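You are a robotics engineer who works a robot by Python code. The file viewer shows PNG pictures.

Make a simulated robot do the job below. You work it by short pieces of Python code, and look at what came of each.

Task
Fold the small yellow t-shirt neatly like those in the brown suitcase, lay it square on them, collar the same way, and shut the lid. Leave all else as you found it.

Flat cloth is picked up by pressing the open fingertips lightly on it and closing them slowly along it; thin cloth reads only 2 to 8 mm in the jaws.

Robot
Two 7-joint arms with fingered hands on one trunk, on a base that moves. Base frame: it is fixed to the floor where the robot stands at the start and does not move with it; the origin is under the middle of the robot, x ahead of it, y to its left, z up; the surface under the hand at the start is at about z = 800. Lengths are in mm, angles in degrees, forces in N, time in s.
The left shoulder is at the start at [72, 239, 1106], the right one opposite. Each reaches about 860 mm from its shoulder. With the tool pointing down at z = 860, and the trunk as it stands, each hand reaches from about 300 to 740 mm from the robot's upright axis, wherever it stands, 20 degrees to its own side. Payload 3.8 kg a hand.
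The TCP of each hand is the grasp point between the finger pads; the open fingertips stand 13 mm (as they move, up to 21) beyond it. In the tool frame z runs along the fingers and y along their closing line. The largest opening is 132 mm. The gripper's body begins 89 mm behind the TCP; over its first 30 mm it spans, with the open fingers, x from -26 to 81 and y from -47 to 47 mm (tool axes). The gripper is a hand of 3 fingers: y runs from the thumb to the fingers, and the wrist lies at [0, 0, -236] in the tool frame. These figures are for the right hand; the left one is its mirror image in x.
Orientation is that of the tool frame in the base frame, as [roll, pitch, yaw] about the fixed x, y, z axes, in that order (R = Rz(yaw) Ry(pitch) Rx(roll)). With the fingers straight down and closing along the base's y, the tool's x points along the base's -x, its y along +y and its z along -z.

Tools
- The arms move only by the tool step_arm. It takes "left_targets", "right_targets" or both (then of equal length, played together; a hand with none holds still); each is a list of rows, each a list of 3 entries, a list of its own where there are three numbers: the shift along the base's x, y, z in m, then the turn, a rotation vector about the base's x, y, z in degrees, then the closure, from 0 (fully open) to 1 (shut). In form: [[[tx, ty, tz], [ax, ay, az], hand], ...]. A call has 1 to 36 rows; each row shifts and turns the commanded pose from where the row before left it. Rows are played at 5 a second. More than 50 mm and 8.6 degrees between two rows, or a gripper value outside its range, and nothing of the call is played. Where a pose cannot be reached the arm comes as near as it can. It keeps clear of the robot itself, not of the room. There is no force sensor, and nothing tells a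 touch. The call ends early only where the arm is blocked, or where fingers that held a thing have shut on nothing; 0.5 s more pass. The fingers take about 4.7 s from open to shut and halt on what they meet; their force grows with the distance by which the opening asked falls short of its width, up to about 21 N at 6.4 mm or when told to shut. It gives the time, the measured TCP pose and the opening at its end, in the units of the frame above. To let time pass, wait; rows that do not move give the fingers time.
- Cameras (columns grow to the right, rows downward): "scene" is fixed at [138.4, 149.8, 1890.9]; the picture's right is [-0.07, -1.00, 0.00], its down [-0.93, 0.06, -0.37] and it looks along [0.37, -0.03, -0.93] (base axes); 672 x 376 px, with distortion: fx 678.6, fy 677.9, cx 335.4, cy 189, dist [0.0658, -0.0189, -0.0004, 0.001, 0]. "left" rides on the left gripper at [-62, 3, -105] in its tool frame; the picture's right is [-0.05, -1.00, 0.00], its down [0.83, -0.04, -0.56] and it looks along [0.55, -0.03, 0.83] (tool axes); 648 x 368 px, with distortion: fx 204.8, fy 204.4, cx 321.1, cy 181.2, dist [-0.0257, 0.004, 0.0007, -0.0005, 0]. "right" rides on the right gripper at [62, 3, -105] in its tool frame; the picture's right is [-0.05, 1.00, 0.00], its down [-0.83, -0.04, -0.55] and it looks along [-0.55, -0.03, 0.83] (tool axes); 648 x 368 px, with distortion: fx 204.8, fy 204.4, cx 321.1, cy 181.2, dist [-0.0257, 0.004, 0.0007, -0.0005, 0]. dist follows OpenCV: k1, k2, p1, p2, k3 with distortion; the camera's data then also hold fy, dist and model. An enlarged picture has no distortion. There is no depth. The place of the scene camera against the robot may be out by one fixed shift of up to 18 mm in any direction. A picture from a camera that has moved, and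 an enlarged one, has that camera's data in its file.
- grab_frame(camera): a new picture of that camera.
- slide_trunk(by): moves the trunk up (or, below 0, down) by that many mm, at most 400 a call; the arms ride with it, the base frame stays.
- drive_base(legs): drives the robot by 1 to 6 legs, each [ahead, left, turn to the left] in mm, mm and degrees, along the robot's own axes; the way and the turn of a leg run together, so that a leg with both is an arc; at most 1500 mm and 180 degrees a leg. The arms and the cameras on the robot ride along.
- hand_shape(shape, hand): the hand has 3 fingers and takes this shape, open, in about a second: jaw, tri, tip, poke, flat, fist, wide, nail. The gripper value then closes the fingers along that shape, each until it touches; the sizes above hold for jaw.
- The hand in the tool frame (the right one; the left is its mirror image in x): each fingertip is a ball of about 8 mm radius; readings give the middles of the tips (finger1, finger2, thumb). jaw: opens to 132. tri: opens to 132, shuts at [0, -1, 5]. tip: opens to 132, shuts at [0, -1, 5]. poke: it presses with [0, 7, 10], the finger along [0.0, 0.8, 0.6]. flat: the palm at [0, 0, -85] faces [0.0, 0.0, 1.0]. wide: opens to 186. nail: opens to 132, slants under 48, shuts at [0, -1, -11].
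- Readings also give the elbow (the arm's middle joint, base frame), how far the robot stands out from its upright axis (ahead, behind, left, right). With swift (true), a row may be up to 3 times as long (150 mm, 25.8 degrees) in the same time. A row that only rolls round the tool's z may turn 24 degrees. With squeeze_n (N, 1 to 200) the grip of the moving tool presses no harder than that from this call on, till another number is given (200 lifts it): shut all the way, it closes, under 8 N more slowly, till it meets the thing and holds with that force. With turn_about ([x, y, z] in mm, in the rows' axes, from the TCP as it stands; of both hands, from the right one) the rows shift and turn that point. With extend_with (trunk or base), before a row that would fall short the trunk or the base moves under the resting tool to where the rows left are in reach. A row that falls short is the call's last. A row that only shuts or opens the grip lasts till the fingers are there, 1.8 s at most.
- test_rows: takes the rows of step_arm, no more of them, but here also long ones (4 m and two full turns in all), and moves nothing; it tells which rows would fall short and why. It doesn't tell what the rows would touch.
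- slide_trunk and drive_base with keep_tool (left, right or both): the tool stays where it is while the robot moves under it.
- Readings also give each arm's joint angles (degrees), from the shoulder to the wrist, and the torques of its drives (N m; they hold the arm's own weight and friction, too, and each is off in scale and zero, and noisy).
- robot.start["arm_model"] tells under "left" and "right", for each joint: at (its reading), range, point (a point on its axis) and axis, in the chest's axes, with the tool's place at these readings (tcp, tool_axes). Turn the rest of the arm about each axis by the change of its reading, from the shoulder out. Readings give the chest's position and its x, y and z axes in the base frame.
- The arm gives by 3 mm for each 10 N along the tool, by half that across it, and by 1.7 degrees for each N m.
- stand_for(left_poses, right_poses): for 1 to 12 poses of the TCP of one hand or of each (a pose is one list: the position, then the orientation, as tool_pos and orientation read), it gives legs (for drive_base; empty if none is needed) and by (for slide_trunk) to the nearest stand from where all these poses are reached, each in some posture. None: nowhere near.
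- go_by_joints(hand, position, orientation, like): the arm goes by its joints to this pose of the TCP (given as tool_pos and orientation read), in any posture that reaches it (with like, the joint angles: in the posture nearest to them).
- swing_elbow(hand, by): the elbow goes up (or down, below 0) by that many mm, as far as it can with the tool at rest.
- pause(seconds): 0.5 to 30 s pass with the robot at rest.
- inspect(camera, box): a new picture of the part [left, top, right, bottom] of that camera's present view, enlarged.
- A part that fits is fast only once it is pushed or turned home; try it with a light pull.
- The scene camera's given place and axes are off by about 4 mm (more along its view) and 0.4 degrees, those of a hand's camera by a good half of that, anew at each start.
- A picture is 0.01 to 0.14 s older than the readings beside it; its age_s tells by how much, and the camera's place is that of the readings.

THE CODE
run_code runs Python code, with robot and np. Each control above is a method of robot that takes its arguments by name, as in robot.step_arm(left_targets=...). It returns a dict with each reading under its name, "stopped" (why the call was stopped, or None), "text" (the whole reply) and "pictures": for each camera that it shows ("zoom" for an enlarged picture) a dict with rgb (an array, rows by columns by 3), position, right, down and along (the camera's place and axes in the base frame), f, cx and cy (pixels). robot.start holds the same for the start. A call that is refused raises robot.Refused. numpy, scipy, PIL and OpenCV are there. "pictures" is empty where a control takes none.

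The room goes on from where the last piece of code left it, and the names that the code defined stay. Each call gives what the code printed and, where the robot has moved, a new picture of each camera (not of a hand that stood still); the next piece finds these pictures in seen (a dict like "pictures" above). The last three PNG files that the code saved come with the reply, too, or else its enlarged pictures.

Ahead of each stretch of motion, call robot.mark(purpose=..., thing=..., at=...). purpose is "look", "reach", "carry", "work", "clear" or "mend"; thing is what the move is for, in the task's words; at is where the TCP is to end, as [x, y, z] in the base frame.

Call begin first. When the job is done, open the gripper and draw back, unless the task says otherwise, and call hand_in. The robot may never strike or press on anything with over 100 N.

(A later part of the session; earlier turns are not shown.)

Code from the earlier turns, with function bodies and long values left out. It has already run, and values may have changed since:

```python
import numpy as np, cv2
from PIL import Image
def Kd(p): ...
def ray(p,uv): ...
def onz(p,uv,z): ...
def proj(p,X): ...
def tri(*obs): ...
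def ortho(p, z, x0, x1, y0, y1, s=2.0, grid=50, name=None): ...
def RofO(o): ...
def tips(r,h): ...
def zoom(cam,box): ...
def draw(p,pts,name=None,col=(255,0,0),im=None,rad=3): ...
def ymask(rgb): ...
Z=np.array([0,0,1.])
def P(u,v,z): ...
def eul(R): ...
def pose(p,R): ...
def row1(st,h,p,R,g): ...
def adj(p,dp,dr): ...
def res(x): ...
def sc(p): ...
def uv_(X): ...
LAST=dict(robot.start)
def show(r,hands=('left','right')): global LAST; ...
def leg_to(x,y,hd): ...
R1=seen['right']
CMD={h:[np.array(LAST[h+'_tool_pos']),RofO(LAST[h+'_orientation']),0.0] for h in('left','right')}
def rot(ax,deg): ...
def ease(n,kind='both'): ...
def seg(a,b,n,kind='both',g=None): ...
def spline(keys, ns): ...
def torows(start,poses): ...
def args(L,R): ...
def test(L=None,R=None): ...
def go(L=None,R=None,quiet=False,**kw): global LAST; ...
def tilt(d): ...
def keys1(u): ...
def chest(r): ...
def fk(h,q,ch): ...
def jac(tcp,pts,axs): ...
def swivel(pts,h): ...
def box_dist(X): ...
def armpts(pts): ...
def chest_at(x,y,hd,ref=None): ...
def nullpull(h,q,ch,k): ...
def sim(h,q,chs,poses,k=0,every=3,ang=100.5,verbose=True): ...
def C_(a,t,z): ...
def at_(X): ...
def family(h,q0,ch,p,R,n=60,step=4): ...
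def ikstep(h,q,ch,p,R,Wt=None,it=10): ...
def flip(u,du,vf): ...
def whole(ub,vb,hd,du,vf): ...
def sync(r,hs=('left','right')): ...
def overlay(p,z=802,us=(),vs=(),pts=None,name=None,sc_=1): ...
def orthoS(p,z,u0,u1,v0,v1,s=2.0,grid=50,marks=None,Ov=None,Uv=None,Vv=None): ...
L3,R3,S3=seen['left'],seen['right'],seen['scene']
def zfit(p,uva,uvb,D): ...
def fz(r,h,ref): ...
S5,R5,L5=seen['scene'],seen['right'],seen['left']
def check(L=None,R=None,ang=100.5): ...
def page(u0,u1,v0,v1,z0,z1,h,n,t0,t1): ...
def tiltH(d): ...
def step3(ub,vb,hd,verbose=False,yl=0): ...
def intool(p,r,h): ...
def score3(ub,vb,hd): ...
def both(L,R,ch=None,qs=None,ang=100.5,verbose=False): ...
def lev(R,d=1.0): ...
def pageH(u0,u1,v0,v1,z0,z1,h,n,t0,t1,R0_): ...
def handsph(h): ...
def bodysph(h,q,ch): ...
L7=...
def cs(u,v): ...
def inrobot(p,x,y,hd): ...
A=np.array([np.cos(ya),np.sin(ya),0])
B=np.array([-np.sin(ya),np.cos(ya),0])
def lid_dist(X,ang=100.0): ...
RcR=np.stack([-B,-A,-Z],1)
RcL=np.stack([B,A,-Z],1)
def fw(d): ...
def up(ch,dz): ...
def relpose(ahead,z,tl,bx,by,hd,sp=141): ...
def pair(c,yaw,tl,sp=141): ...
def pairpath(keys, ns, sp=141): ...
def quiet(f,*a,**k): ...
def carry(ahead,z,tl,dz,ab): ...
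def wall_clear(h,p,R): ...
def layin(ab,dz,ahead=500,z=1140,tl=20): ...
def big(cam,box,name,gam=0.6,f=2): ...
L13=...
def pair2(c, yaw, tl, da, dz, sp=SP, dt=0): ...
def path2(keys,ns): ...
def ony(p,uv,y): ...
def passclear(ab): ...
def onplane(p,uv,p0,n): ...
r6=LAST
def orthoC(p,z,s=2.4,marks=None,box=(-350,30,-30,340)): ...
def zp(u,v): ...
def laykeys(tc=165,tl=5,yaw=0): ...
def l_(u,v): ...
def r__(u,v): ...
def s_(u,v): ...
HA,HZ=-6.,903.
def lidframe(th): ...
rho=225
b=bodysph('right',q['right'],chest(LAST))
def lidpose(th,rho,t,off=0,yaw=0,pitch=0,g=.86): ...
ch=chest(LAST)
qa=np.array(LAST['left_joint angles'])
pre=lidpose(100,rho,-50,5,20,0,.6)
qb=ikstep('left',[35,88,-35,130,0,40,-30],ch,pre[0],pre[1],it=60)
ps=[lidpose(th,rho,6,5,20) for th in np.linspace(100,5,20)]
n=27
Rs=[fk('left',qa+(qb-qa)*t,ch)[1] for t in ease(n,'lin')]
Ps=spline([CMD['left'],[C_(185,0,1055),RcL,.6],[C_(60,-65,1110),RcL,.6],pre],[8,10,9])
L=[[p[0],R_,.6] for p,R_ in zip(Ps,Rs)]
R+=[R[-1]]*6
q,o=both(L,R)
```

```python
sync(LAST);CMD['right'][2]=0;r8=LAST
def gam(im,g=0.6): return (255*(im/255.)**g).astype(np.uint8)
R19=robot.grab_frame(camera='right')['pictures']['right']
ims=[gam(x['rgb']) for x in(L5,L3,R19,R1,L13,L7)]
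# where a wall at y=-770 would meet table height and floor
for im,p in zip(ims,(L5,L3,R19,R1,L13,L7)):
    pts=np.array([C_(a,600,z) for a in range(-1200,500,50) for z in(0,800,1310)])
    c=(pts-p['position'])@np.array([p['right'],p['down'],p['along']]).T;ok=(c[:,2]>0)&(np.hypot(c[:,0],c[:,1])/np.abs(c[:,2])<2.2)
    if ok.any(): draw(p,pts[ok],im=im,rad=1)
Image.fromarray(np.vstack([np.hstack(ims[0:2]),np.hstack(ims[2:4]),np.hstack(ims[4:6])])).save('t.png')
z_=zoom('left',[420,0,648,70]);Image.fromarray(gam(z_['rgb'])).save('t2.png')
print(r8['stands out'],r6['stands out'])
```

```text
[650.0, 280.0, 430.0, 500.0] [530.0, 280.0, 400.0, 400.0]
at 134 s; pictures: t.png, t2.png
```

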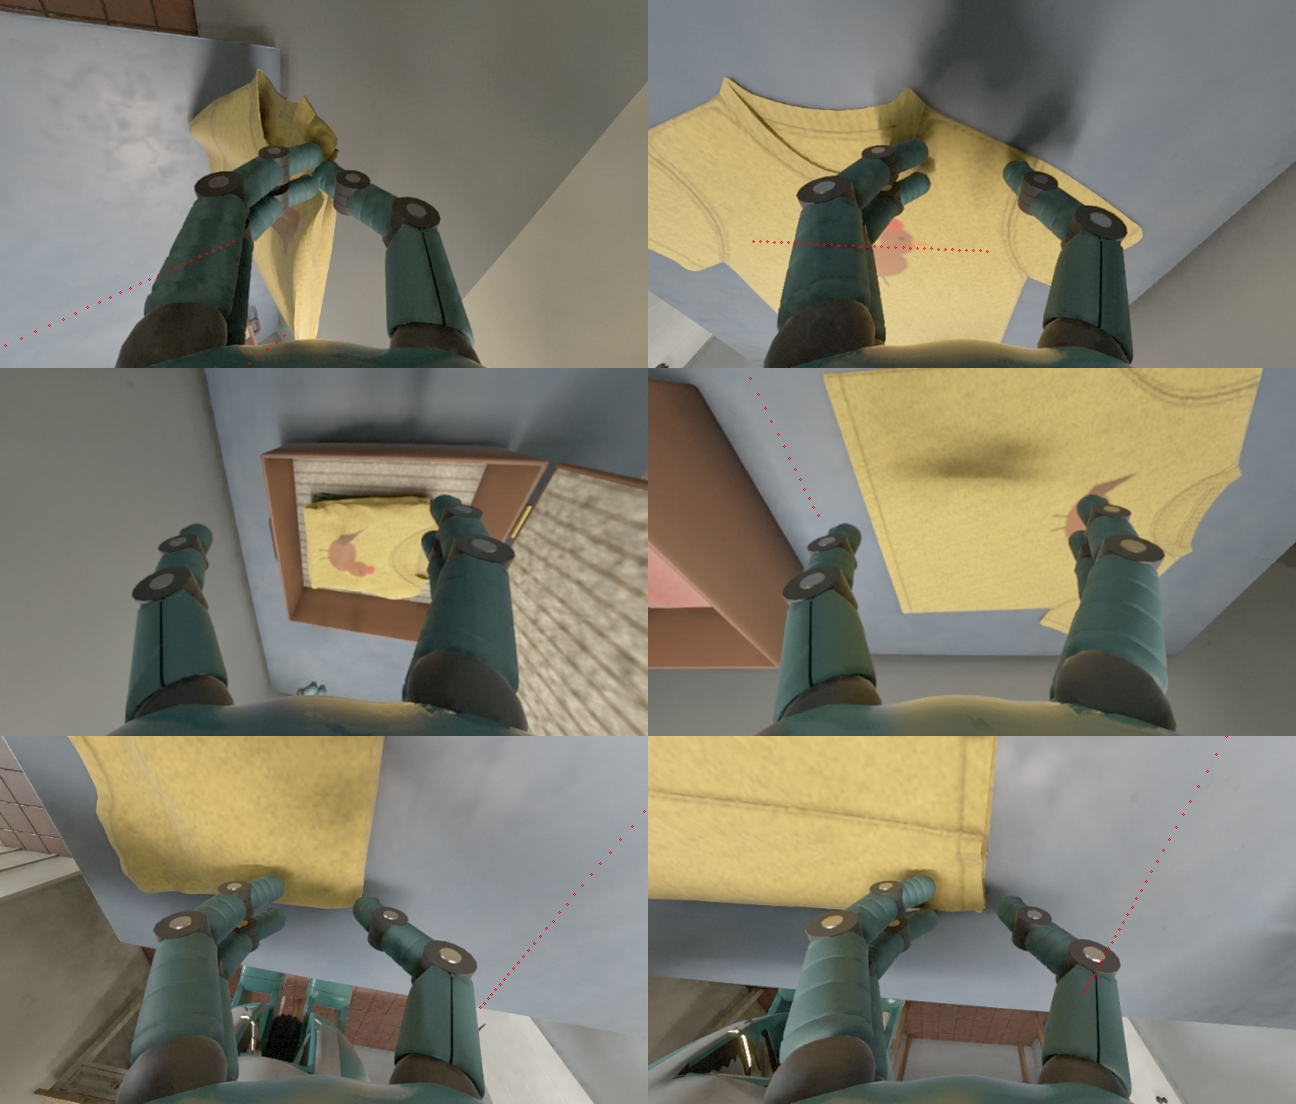

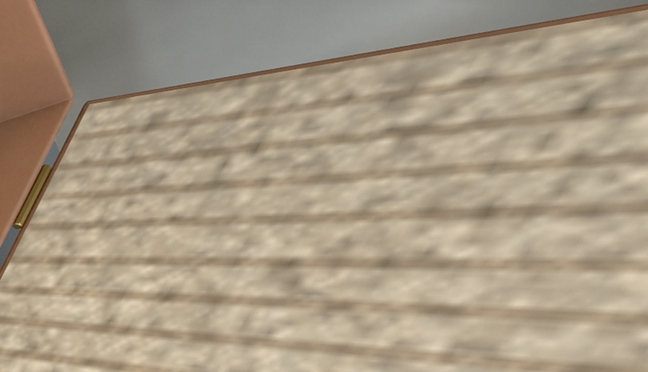

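```python
ch=chest(LAST)
def rtrack(R):
    q=np.array(LAST['right_joint angles']);ts=[];cl=[]
    for p,R_,g in R:
        q=ikstep('right',nullpull('right',q,ch,10),ch,p,R_);b=bodysph('right',q,ch);ts.append((at_(b[0])[:,1]+b[1]).max());cl.append((lid_dist(b[0])-b[1]).min())
    sw=min((lid_dist(b[0],th)-b[1]).min() for th in range(0,101,5))
    print('outermost t',np.array(ts)[::2].round(),'lid',round(min(cl)),'sweep',round(sw),q.round(),'elbow',at_(fk('right',q,ch)[2][3]))
b=bodysph('right',LAST['right_joint angles'],ch);print('now',(at_(b[0])[:,1]+b[1]).max(),at_(CMD['right'][0]))
for tgt,tl in(((230,300,1240),25),((270,330,1200),30),((300,320,1180),40),((240,330,1260),35)):
    print(tgt,tl,end=' ');rtrack(spline([CMD['right'],[C_(215+(tgt[0]-230)*.4,325,1120),fw(12+(tl-12)*.35)@RcR,0],[C_(*tgt),fw(tl)@RcR,0]],[5,8]))
```

```text
now 582.7697847300409 [ 200.1  309.8 1059.5]
(230, 300, 1240) 25 outermost t [585. 588. 588. 585. 580. 571. 559.] lid 109 sweep 68 [125.  64. -85.  86. -79.  87.  50.] elbow [ -70.2  507.3 1374.4]
(270, 330, 1200) 30 outermost t [584. 584. 583. 582. 581. 580. 578.] lid 109 sweep 54 [119.  67. -86.  88. -86.  77.  48.] elbow [ -67.5  525.9 1350.1]
(300, 320, 1180) 40 outermost t [584. 586. 585. 584. 583. 583. 582.] lid 109 sweep 48 [116.  67. -88.  94. -98.  67.  56.] elbow [ -63.3  530.3 1337.4]
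(240, 330, 1260) 35 outermost t [586. 590. 593. 595. 596. 594. 590.] lid 110 sweep 86 [124.  71. -84.  93. -86.  81.  51.] elbow [ -93.3  538.4 1370.3]
at 134 s; pictures: none, as the robot has not moved
```

```python
for mid,tgt,tl in(((235,265,1110),(260,230,1235),22),((235,255,1110),(250,200,1250),20),((240,270,1110),(280,250,1220),22)):
    print(tgt,tl,end=' ');rtrack(spline([CMD['right'],[C_(*mid),fw(14)@RcR,0],[C_(*tgt),fw(tl)@RcR,0]],[6,9]))
qa=np.array(LAST['left_joint angles']);qb=ikstep('left',[45,95,-69,127,28,66,-59],ch,pre[0],pre[1],it=30)
n=20;Rs=[fk('left',qa+(qb-qa)*t,ch)[1] for t in ease(n,'lin')]
Ps=spline([CMD['left'],[C_(60,-65,1110),RcL,.6],pre],[11,9])
L=[[p[0],R_,.6] for p,R_ in zip(Ps,Rs)];L[-1]=pre
R=spline([CMD['right'],[C_(235,265,1110),fw(14)@RcR,0],[C_(260,230,1240),fw(22)@RcR,0]],[6,10]);R+=[R[-1]]*4
q,o=both(L,R);print(o[:,0].round(),o[:,6].round());print(check(L,R))
```

```text
(260, 230, 1235) 22 outermost t [574. 557. 542. 529. 519. 508. 497. 486.] lid 85 sweep 81 [125.  50. -86.  71. -77.  88.  49.] elbow [ -33.2  433.9 1376.6]
(250, 200, 1250) 20 outermost t [573. 554. 536. 521. 506. 491. 474. 457.] lid 79 sweep 86 [128.  45. -86.  66. -75.  91.  49.] elbow [ -30.5  405.1 1385.1]
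(280, 250, 1220) 22 outermost t [574. 557. 542. 530. 521. 511. 501. 491.] lid 83 sweep 81 [123.  50. -86.  69. -78.  86.  45.] elbow [ -28.1  439.3 1365.5]
L lid 46 margin 17 err 0 | R lid 83 margin 26 err 0 | hands 259
[158. 166. 165. 158. 152. 147. 141. 136. 128. 118. 107.  96.  86.  77.  67.  58.  52.  49.  47.  49.] [260. 263. 266. 270. 274. 279. 284. 289. 292. 296. 298. 301. 306. 311. 319. 328. 333. 339. 346. 354.]
left lid 210 margin 17 err 0 q end [ 45.  94. -69. 127.  28.  66. -59.]
right lid 134 margin 27 err 0 q end [126.  49. -87.  70. -77.  88.  48.]
left_targets 20 max step 18.0 8.0
right_targets 20 max step 15.7 0.8
every row is in reach
left fingertips at the last pose, as now bent (base frame): [[318.0, -134.0, 1109.0], [315.0, -125.0, 1131.0], [384.0, -141.0, 1132.0]]
right fingertips at the last pose, as now bent (base frame): [[536.0, -463.0, 1207.0], [541.0, -439.0, 1207.0], [674.0, -476.0, 1264.0]]
True
at 134 s; pictures: scene
```

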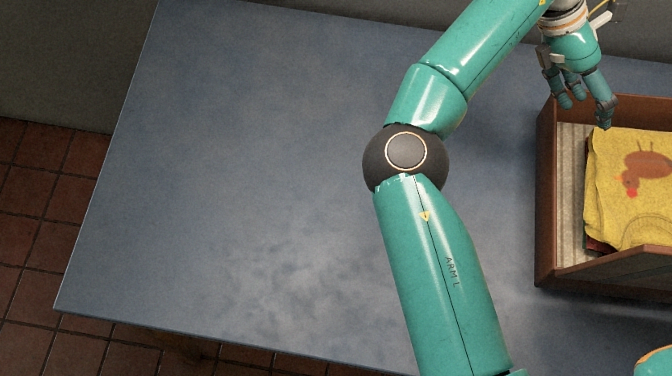

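```python
R=spline([CMD['right'],[C_(235,265,1112),fw(14)@RcR,0],[C_(262,230,1250),fw(22)@RcR,0]],[6,10]);R+=[R[-1]]*4
robot.mark(purpose='reach',thing='suitcase lid',at=[float(x) for x in lidpose(100,rho,6,5,20)[0]])
if check(L,R):
    r=go(L,R);print(at_(tips(r,'left')),at_(r['right_elbow']))
    L19=robot.grab_frame(camera='left')['pictures']['left']
    zs=zoom('scene',[520,150,672,310]);Image.fromarray(cv2.resize(zs['rgb'],None,fx=1.8,fy=1.8)).save('t2.png')
    im=draw(L19,[C_(HA,0,HZ)+x*lidframe(100)[0]+w*lidframe(100)[1] for x in range(20,314,20) for w in(0,10)],rad=1);Image.fromarray(cv2.resize(im,None,fx=2,fy=2)).save('t.png')
```

```text
left lid 210 margin 17 err 0 q end [ 45.  94. -69. 127.  28.  66. -59.]
right lid 134 margin 26 err 0 q end [127.  49. -87.  68. -76.  89.  47.]
left_targets 20 max step 18.0 8.0
right_targets 20 max step 16.7 0.8
every row is in reach
left fingertips at the last pose, as now bent (base frame): [[318.0, -134.0, 1109.0], [315.0, -125.0, 1131.0], [384.0, -141.0, 1132.0]]
right fingertips at the last pose, as now bent (base frame): [[538.0, -463.0, 1218.0], [542.0, -439.0, 1218.0], [676.0, -477.0, 1274.0]]
t 138.9 stopped None base [55.9, -238.5, -10.2] chest [40.8, -236.0, 1181.2] trunk [-478.0, 3.0]
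left [350.3, -130.7, 1124.4] [-26.7, -67.9, 104.5] uv [ -88.  -215.5 1124.4] w 53.1 tips [[-12.0, 34.4, 4.9], [10.8, 34.4, 4.9], [-0.4, -36.5, 4.4]]
   q [42.2, 94.2, -65.4, 127.0, 27.3, 65.4, -58.4] tq [6.52, 7.79, 4.69, 1.1, 0.34, 0.75, 0.0] elbow [251.0, 290.0, 1199.8]
right [605.7, -462.8, 1250.0] [-158.0, 0.1, -100.4] uv [-368.    96.1 1250. ] w 131.3 tips [[12.7, 74.0, 5.0], [-11.7, 74.2, 4.7], [0.1, -75.0, 3.8]]
   q [125.3, 48.5, -83.5, 67.9, -78.0, 90.4, 46.8] tq [15.56, 3.7, 4.44, -3.24, -0.31, -0.24, 0.02] elbow [281.2, -604.0, 1377.0]
left err [-0.8 -0.   0.7] [0.1 0.3 0.1]
right err [-0.5  0.5  0. ] [ 0.1 -0.   0.2]
[[ -83.   -41.1 1109.1]
 [ -86.6  -48.8 1130.2]
 [ -14.9  -45.6 1131.7]] [ -31.6  428.1 1377. ]
at 139 s; pictures: scene, right, left, t2.png, t.png
```

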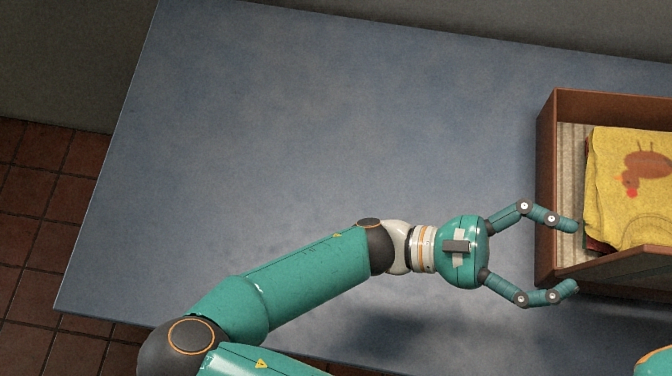

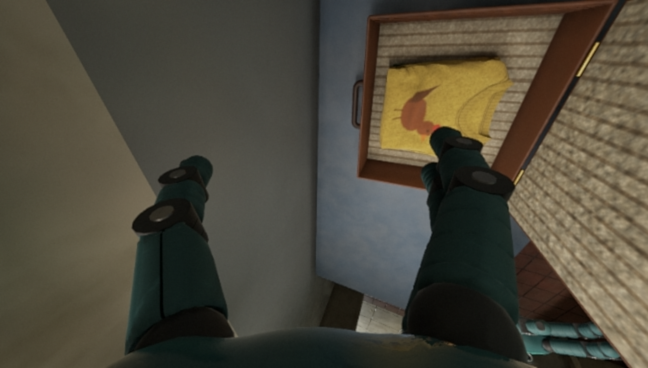

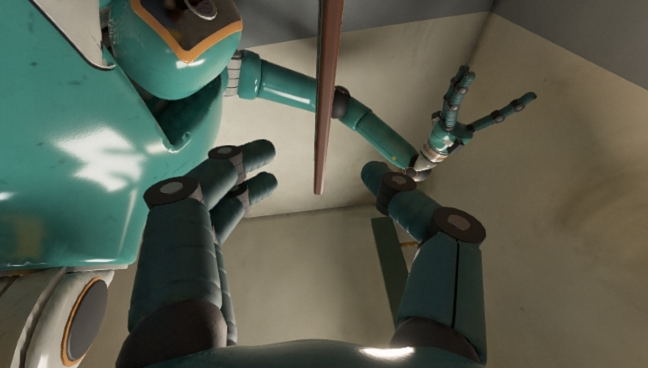

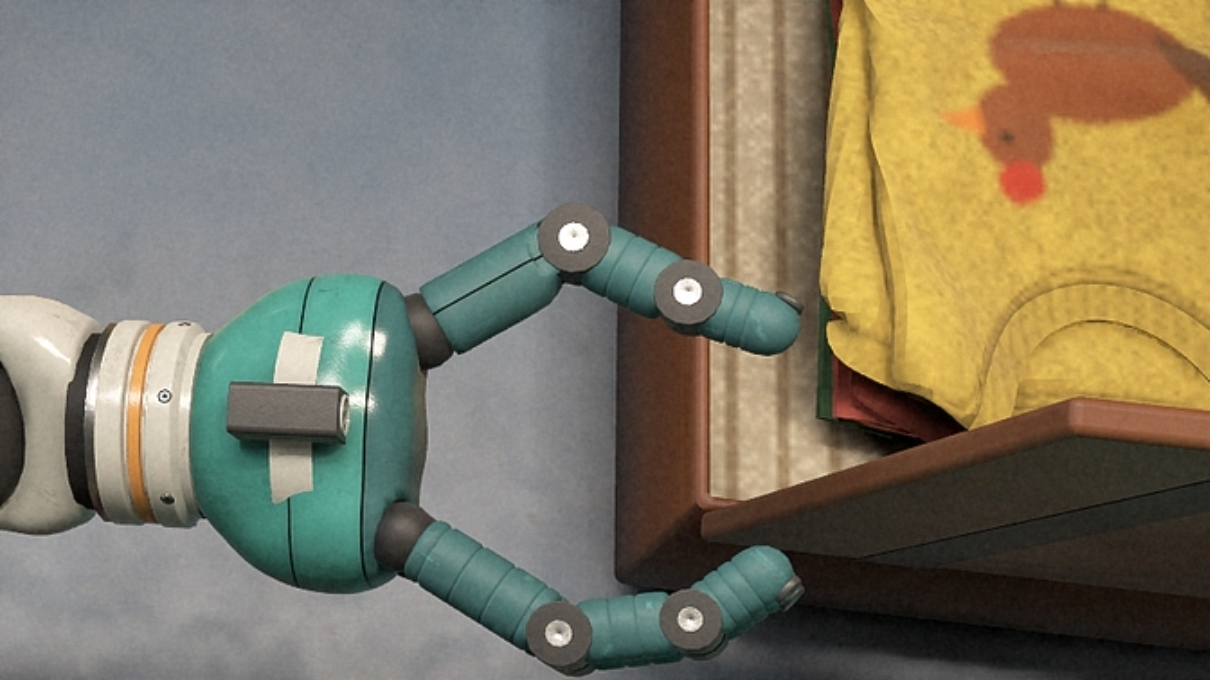

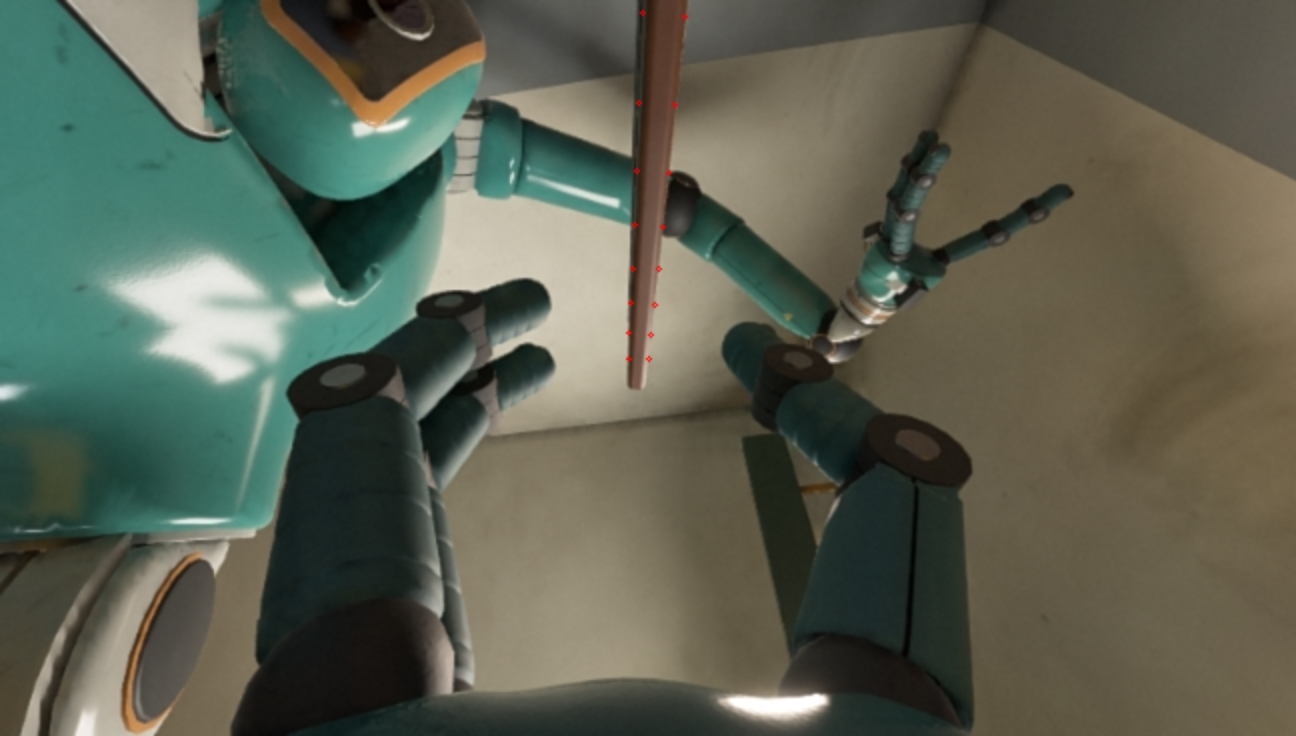

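```python
def arcpose(th):
    f=(100-th)/90.;return lidpose(th,rho,7,5,20-10*f,15*f*f,.87)
L=seg(CMD['left'],lidpose(100,rho,7,5,20,0,.75),4);L+=[lidpose(100,rho,7,5,20,0,.82),lidpose(100,rho,7,5,20,0,.87)]
ths=100-90*ease(26);La=[arcpose(t) for t in ths];print(ths.round())
if check(L+La,None):
    r=go(L,None,quiet=True)
    if not r['stopped']:
        robot.mark(purpose='work',thing='suitcase lid',at=[float(x) for x in La[-1][0]])
        r=go(La[:12],None);print(at_(tips(r,'left')))
        zl=zoom('left',[230,90,430,230]);zs=zoom('scene',[500,80,672,310])
        Image.fromarray(np.hstack([gam(zl['rgb'],.8),zs['rgb'][:372]])).save('t.png')
```

```text
[98. 96. 93. 90. 87. 84. 80. 76. 72. 68. 64. 59. 55. 51. 46. 42. 38. 34. 30. 26. 23. 20. 17. 14. 12. 10.]
left lid 215 margin 13 err 0 q end [  80.   61. -102.   82.   26.   43.   38.]
left_targets 32 max step 17.0 4.4
every row is in reach
left fingertips at the last pose, as now bent (base frame): [[582.0, -248.0, 976.0], [605.0, -248.0, 982.0], [608.0, -231.0, 913.0]]
t 144.6 stopped None base [55.9, -238.5, -10.2] chest [41.1, -236.1, 1181.2] trunk [-478.0, 3.0]
left [492.6, -214.7, 1099.5] [67.9, -56.6, 18.9] uv [-144.7  -60.3 1099.5] w 17.5 tips [[-12.2, 16.9, 5.9], [11.9, 16.9, 5.6], [0.4, -17.9, 3.5]]
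   q [61.1, 78.3, -73.9, 112.4, 35.3, 44.6, -17.6] tq [9.64, 7.28, 6.66, 1.67, 0.37, 0.88, -0.13] elbow [329.9, 239.9, 1165.9]
left err [0.2 0.4 0.4] [-0.2  0.1  0.1]
[[  85.3   16.5 1099.2]
 [  96.8    9.6 1119.2]
 [ 120.8    8.9 1091.4]]
at 145 s; pictures: scene, left, t.png
```

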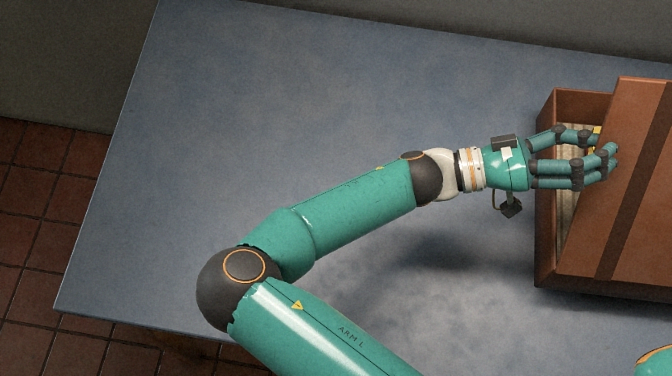

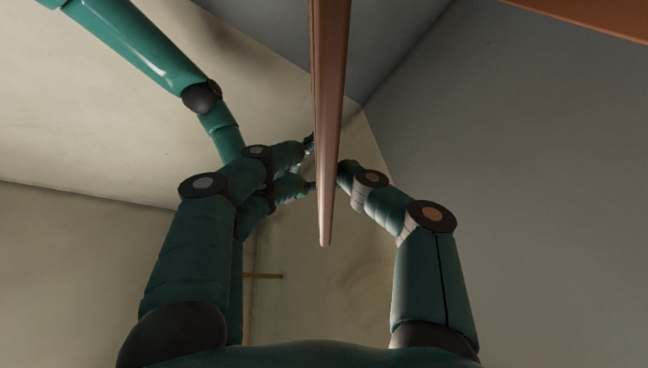

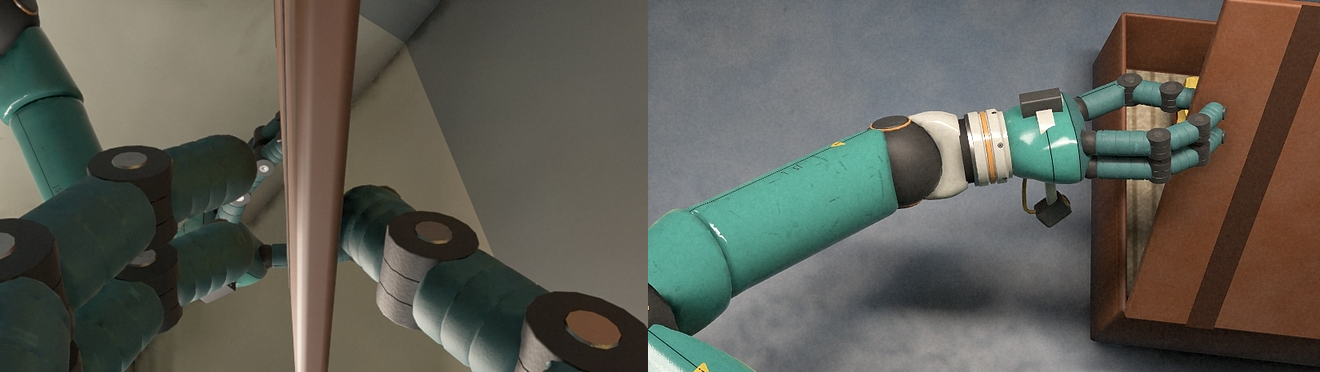

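```python
print(len(La), ths)
print(CMD['left'][0], CMD['left'][2])
print(La[11][0], La[-1][0], at_(La[-1][0]))
print(LAST['text'] if 'text' in LAST else LAST)
p=robot.grab_frame(camera='left')
p2=robot.grab_frame(camera='scene')
from PIL import Image
Image.fromarray(p['pictures']['left']['rgb']).resize((1296,736)).save('l.png')
Image.fromarray(p2['pictures']['scene']['rgb']).resize((1344,752)).save('s.png')
```

```text
26 [98.1 95.8 93.1 90.2 87.  83.5 79.9 76.  72.  67.8 63.6 59.3 55.  50.7 46.4 42.2 38.  34.  30.1 26.5 23.  19.8 16.9 14.2 11.9 10. ]
[ 492.4 -215.1 1099.1] 0.87
[ 492.4 -215.1 1099.1] [ 600.8 -235.4  947. ] [214.7   7.  947. ]
time: 144.6
left_tool_pos: [492.6, -214.7, 1099.5]
left_orientation: [67.9, -56.6, 18.9]
left_width: 17.5
left_shape: jaw
left_fingertips: [[-12.2, 16.9, 5.9], [11.9, 16.9, 5.6], [0.4, -17.9, 3.5]]
left_joint angles: [61.1, 78.3, -73.9, 112.4, 35.3, 44.6, -17.6]
left_joint torques: [9.64, 7.28, 6.66, 1.67, 0.37, 0.88, -0.13]
left_elbow: [329.9, 239.9, 1165.9]
right_tool_pos: [605.9, -462.9, 1250.1]
right_orientation: [-158.0, 0.1, -100.4]
right_width: 131.3
right_shape: jaw
right_fingertips: [[12.7, 74.0, 5.0], [-11.7, 74.2, 4.7], [0.1, -75.0, 3.8]]
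right_joint angles: [125.3, 48.5, -83.5, 67.9, -78.0, 90.4, 46.8]
right_joint torques: [15.28, 3.17, 4.49, -3.33, -0.26, -0.28, -0.08]
right_elbow: [281.1, -604.0, 1377.0]
left joints allow a turn about the tool's z of: [240.0, -210.0]
trunk travel left (down, up): [-478.0, 3.0]
robot x, y, heading: [55.9, -238.5, -10.2]
stands out: [660.0, 280.0, 590.0, 390.0]
chest position: [41.1, -236.1, 1181.2]
chest axes: [[0.9747, -0.1764, -0.1373], [0.1781, 0.984, 0.0], [0.1351, -0.0245, 0.9905]]
at 145 s; pictures: l.png, s.png
```

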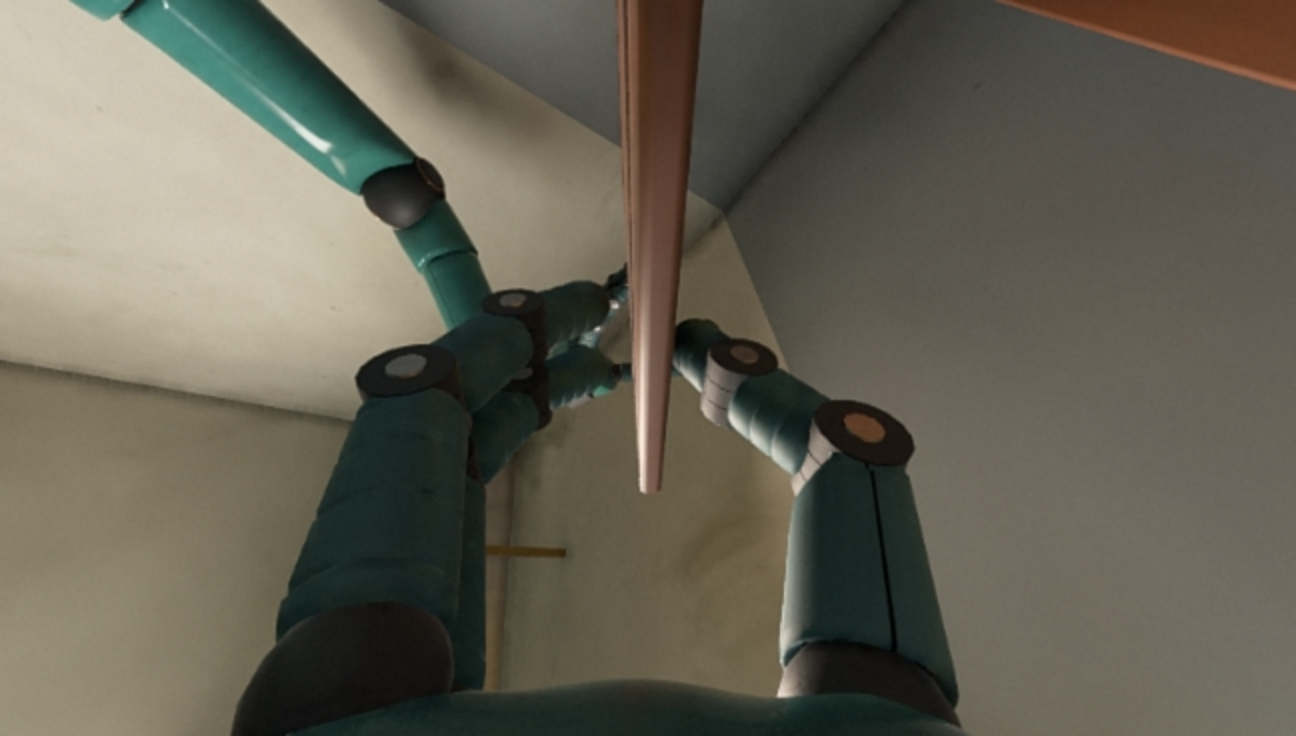

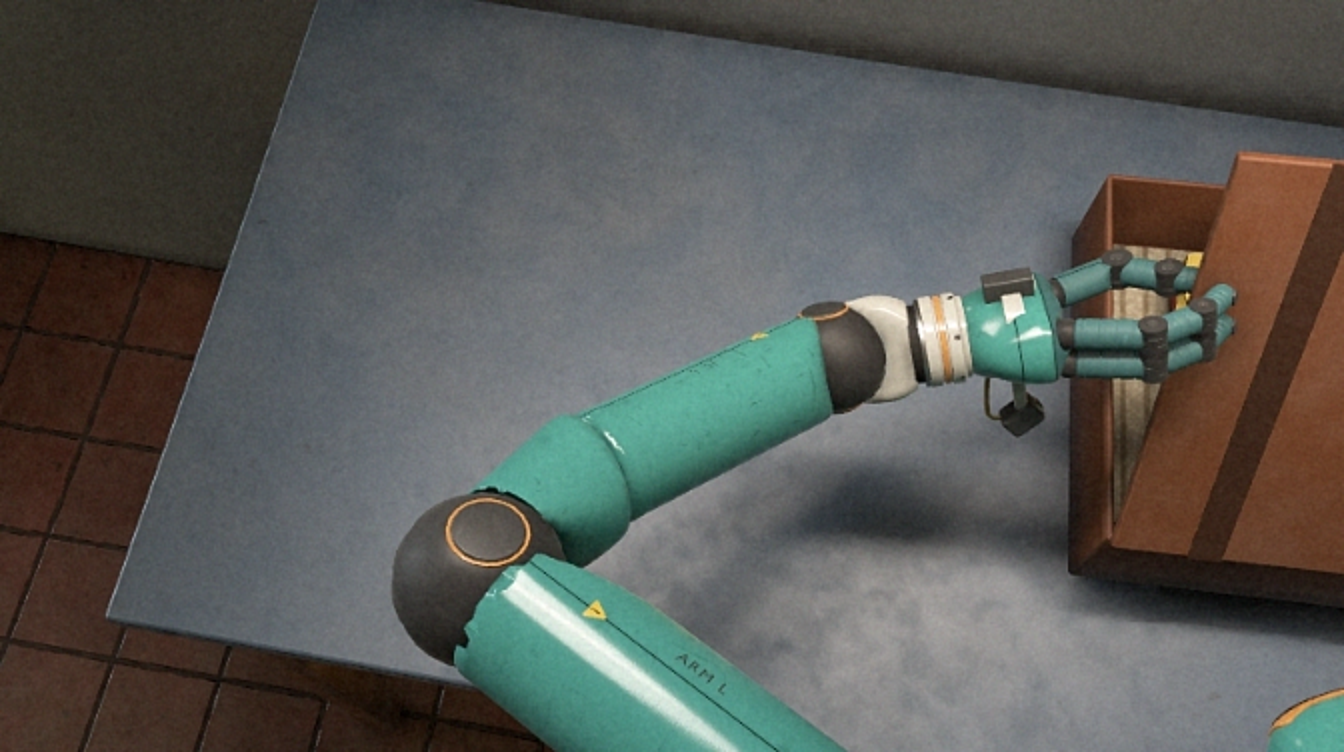

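```python
robot.mark(purpose='work', thing='suitcase lid', at=[float(x) for x in La[-1][0]])
r=go(La[12:],None)
print(at_(np.array(r['left_tool_pos'])), [at_(t) for t in tips(r,'left')])
p=robot.grab_frame(camera='left')
Image.fromarray(gam(p['pictures']['left']['rgb'],0.7)).resize((1296,736)).save('l.png')
z=zoom('scene',[440,40,672,300]); Image.fromarray(gam(z['rgb'],0.8)).save('s.png')
```

```text
t 147.7 stopped None base [55.9, -238.5, -10.2] chest [41.3, -236.0, 1181.1] trunk [-478.0, 3.0]
left [600.1, -235.2, 947.8] [102.8, -12.4, -0.6] uv [-145.2   49.1  947.8] w 15.8 tips [[-12.2, 16.9, 5.9], [11.9, 16.9, 5.6], [0.4, -17.9, 3.5]]
   q [80.1, 61.4, -101.3, 82.7, 26.4, 43.4, 37.8] tq [15.23, 5.77, 6.53, -0.73, 0.59, 0.64, -0.01] elbow [403.9, 152.9, 1171.2]
left err [-0.7  0.2  0.8] [-0.3  0.   0.1]
[214.    6.9 947.8] [array([200.7,  18.9, 960. ]), array([223.9,  14.6, 965.2]), array([218.2,   5.7, 930.1])]
at 148 s; pictures: scene, left, l.png, s.png
```

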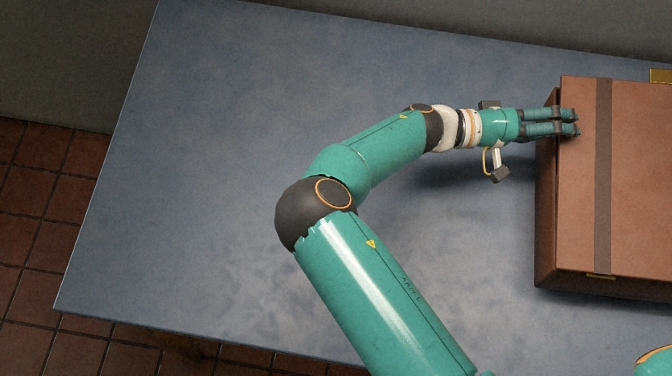

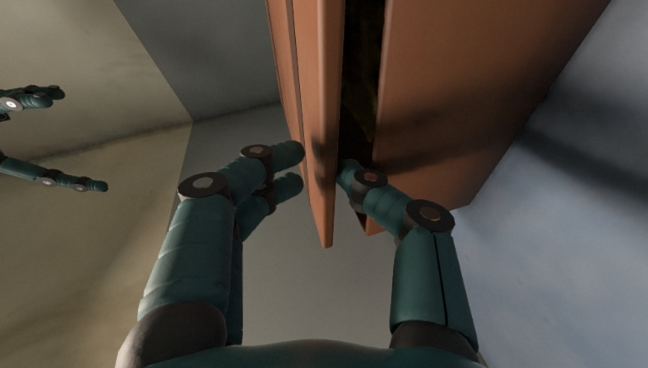

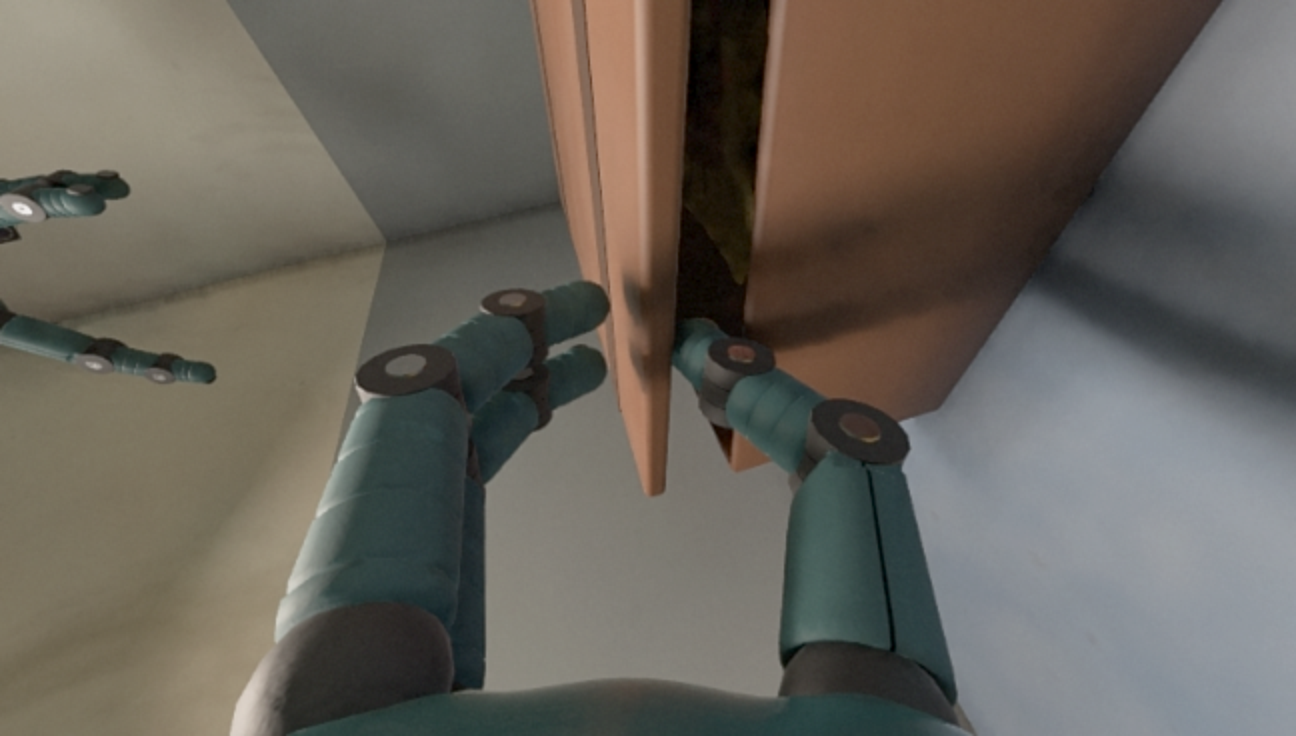

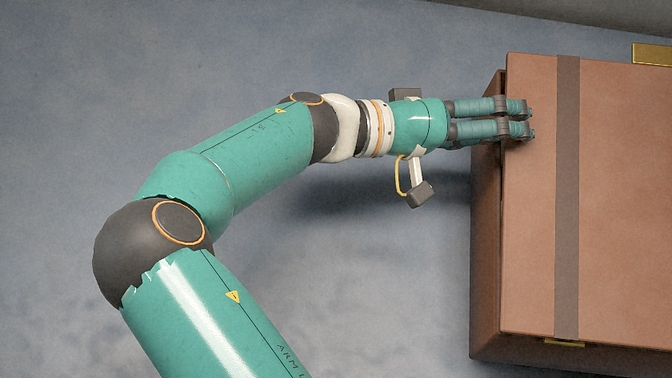

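```python
pl=robot.grab_frame(camera='left')['pictures']['left']
z=zoom('left',[300,120,460,260]); Image.fromarray(gam(z['rgb'],0.6)).save('z.png')
print(z['rgb'].shape, {k:v for k,v in z.items() if k!='rgb'})
print(at_(np.array(pl['position'])))
```

```text
(372, 648, 3) {'position': array([ 534.4, -133.4,  960.4]), 'right': array([ 0.2,  0.2, -1. ]), 'down': array([0.8, 0.5, 0.3]), 'along': array([ 0.6, -0.8, -0.1]), 'f': 535.3, 'cx': 167.3, 'cy': 162.8, 'age_s': 0.038}
[130.7 -81.  960.4]
at 148 s; pictures: z.png
```

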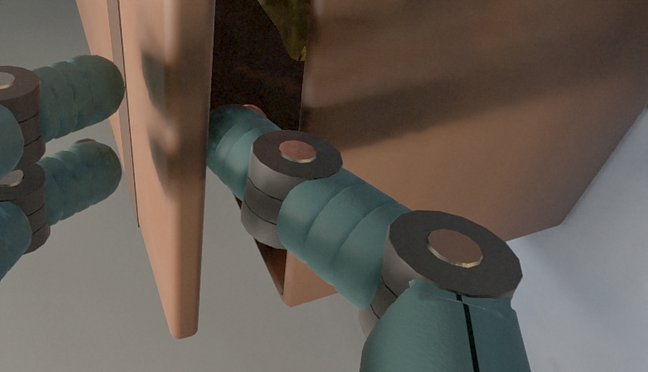

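```python
Rl=RofO(LAST['left_orientation']);Pl=np.array(LAST['left_tool_pos'])
def onplane(p,uv,P0,n):
    o,v=ray(p,uv);return o+v*((P0-o)@n)/(v@n)
for nm,uv in (('j2',(297,151)),('j1',(455,247))):
    for xo in (-9,-11):
        X=onplane(z,uv,Pl+Rl[:,0]*xo,Rl[:,0]);l=Rl.T@(X-Pl);l0=l.copy();l0[0]=0
        d=(X-np.array(z['position']))@np.array(z['along'])
        print(nm,xo,l,'centre',at_(Pl+Rl@l0),'rad',(46 if nm=='j2' else 68)/z['f']*d)
# rim outer edge points on z planes
for zz in (900,903,906):
    print(zz,[at_(onz(z,uv,zz)) for uv in ((312,5),(303,120),(288,305))])
# lid edge
im=gam(z['rgb'],0.6)
pts=[C_(a,-5,zz) for a in range(150,310,10) for zz in (900,905)]
im=draw(z,pts,im=np.ascontiguousarray(im),rad=2)
im=draw(z,tips(LAST,'left'),'z.png',col=(0,255,0),im=im)
```

```text
j2 -9 [ -9.  -24.2 -18.1] centre [214.2 -16.4 928.7] rad 8.796321223624423
j2 -11 [-11.  -23.1 -21.3] centre [213.3 -19.2 930.4] rad 8.46748275849484
j1 -9 [ -9.  -43.1 -43.8] centre [211.8 -45.8 916.2] rad 10.352176416622465
j1 -11 [-11.  -41.4 -46.1] centre [211.  -47.5 918.4] rad 9.965174428285561
900 [array([208.2,  35.9, 900. ]), array([248.7,  35.4, 900. ]), array([365.8,  34.4, 900. ])]
903 [array([204.4,  30.1, 903. ]), array([242.9,  29.6, 903. ]), array([354.1,  28.6, 903. ])]
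906 [array([200.5,  24.3, 906. ]), array([237. ,  23.8, 906. ]), array([342.4,  22.9, 906. ])]
at 148 s; pictures: z.png
```

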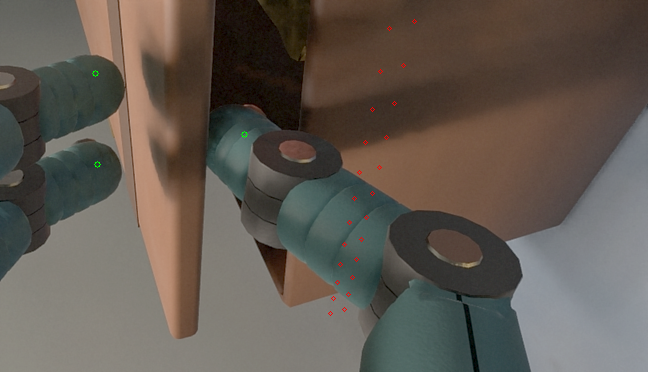

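```python
np.set_printoptions(precision=2,suppress=True)
for zz in (795,800,805):
    print(zz,[at_(onz(pl,uv,zz)) for uv in ((470,204),(530,120),(611,0))])
for tt in (-10,-5,0,5,10):
    print(tt,[at_(onplane(z,uv,C_(0,tt,0),B)) for uv in ((312,5),(303,120),(288,305))])
    print('   lid',[at_(onplane(z,uv,C_(0,tt,0),B)) for uv in ((213,5),(209,140),(195,336),(176,338),(160,5))])
    print('   foot',[at_(onplane(pl,uv,C_(0,tt,0),B)) for uv in ((470,204),(530,120),(611,0))])
z2=zoom('left',[250,0,470,130]); Image.fromarray(gam(z2['rgb'],0.6)).save('z2.png')
zs=zoom('scene',[510,50,620,160]); Image.fromarray(gam(zs['rgb'],0.7)).save('zs.png')
zs2=zoom('scene',[510,220,620,310]); Image.fromarray(gam(zs2['rgb'],0.7)).save('zs2.png')
```

```text
795 [array([320.07,  11.82, 795.  ]), array([219.01,   9.06, 795.  ]), array([154.57,   9.08, 795.  ])]
800 [array([314.34,   9.02, 800.  ]), array([216.34,   6.34, 800.  ]), array([153.85,   6.35, 800.  ])]
805 [array([308.62,   6.21, 805.  ]), array([213.67,   3.61, 805.  ]), array([153.13,   3.63, 805.  ])]
-10 [array([177.82, -10.  , 923.7 ]), array([202.75, -10.  , 923.54]), array([275.41, -10.  , 923.22])]
   lid [array([173.57, -10.  , 940.15]), array([201.41, -10.  , 942.58]), array([277.28, -10.  , 951.73]), array([275.07, -10.  , 957.21]), array([171.48, -10.  , 948.26])]
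   foot [array([275.57, -10.  , 833.87]), array([200.33, -10.  , 829.99]), array([149.52, -10.  , 830.02])]
-5 [array([181.14,  -5.  , 921.12]), array([207.82,  -5.  , 920.94]), array([285.59,  -5.  , 920.6 ])]
   lid [array([176.59,  -5.  , 938.72]), array([206.39,  -5.  , 941.33]), array([287.6 ,  -5.  , 951.12]), array([285.24,  -5.  , 956.99]), array([174.35,  -5.  , 947.41])]
   foot [array([285.76,  -5.  , 824.97]), array([205.23,  -5.  , 820.82]), array([150.85,  -5.  , 820.84])]
0 [array([184.45,   0.  , 918.54]), array([212.89,   0.  , 918.35]), array([295.78,   0.  , 917.99])]
   lid [array([179.61,   0.  , 937.3 ]), array([211.36,   0.  , 940.08]), array([297.92,   0.  , 950.51]), array([295.4 ,   0.  , 956.76]), array([177.22,  -0.  , 946.56])]
   foot [array([295.96,  -0.  , 816.06]), array([210.13,  -0.  , 811.64]), array([152.17,   0.  , 811.66])]
5 [array([187.77,   5.  , 915.95]), array([217.96,   5.  , 915.75]), array([305.96,   5.  , 915.37])]
   lid [array([182.62,   5.  , 935.87]), array([216.34,   5.  , 938.82]), array([308.23,   5.  , 949.89]), array([305.56,   5.  , 956.54]), array([180.09,   5.  , 945.7 ])]
   foot [array([306.16,   5.  , 807.15]), array([215.03,   5.  , 802.46]), array([153.49,   5.  , 802.48])]
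10 [array([191.08,  10.  , 913.37]), array([223.03,  10.  , 913.16]), array([316.15,  10.  , 912.75])]
   lid [array([185.64,  10.  , 934.45]), array([221.31,  10.  , 937.57]), array([318.55,  10.  , 949.28]), array([315.72,  10.  , 956.31]), array([182.96,  10.  , 944.85])]
   foot [array([316.35,  10.  , 798.25]), array([219.93,  10.  , 793.28]), array([154.82,  10.  , 793.3 ])]
at 148 s; pictures: z2.png, zs.png, zs2.png
```

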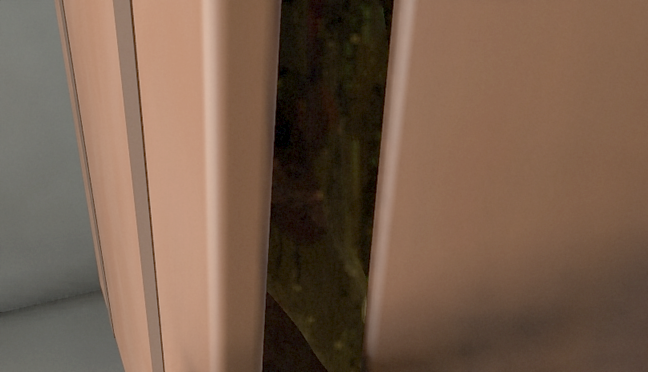

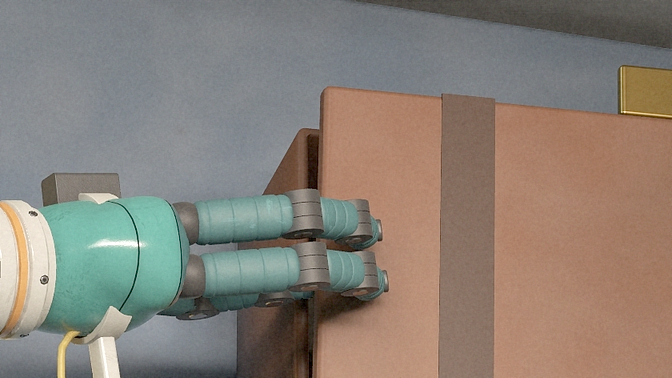

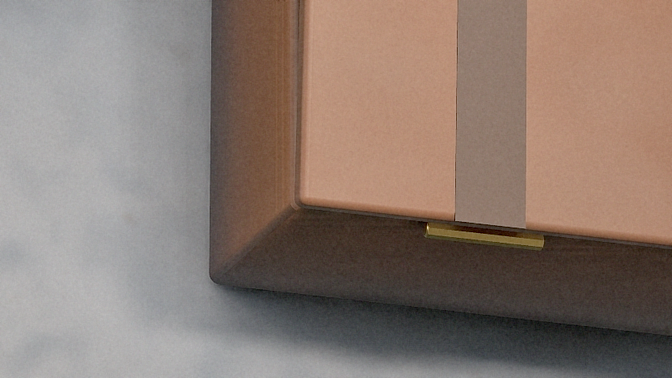

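```python
P0,R0,g0=CMD['left']
Ld=[[P0-B*dt+np.array([0,0,dz]),R0,g0] for dt,dz in ((-.7,-2),(-2.5,-4.5),(-5,-7),(-8,-9.5),(-11,-12),(-14,-14),(-18,-15),(-22,-15))]
print(at_(Ld[-1][0]))
if check(Ld,None):
    robot.mark(purpose='work', thing='suitcase lid', at=[float(x) for x in Ld[-1][0]])
    r=go(Ld,None)
    print(at_(np.array(r['left_tool_pos'])), [at_(t) for t in tips(r,'left')])
    pl=robot.grab_frame(camera='left')['pictures']['left']
    Image.fromarray(gam(pl['rgb'],0.7)).resize((1296,736)).save('l.png')
    z=zoom('left',[260,60,480,260]); Image.fromarray(gam(z['rgb'],0.6)).save('z.png')
    zs=zoom('scene',[440,40,672,300]); Image.fromarray(gam(zs['rgb'],0.8)).save('s.png')
```

```text
[214.71 -15.   931.99]
left lid 246 margin 45 err 0 q end [  78.   61. -102.   79.   26.   47.   37.]
left_targets 8 max step 4.1 0.0
every row is in reach
left fingertips at the last pose, as now bent (base frame): [[589.0, -223.0, 945.0], [613.0, -224.0, 950.0], [608.0, -214.0, 915.0]]
t 149.8 stopped None base [55.9, -238.5, -10.2] chest [41.1, -236.1, 1181.1] trunk [-478.0, 3.0]
left [604.7, -213.6, 932.3] [102.9, -12.5, -0.6] uv [-123.17   49.71  932.3 ] w 16.8 tips [[-12.2, 16.9, 5.9], [11.9, 16.9, 5.6], [0.0, -16.7, 4.5]]
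   q [77.9, 61.6, -101.4, 79.3, 25.4, 47.1, 37.3] tq [13.16, 6.09, 5.51, -0.28, 0.36, 0.64, -0.07] elbow [400.9, 157.2, 1162.1]
left err [-0.11  0.15  0.31] [-0.17 -0.07  0.07]
[214.58 -15.13 932.3 ] [array([201.27,  -3.11, 944.46]), array([224.38,  -7.48, 949.74]), array([218.38, -15.13, 915.43])]
at 150 s; pictures: scene, left, l.png, z.png, s.png
```

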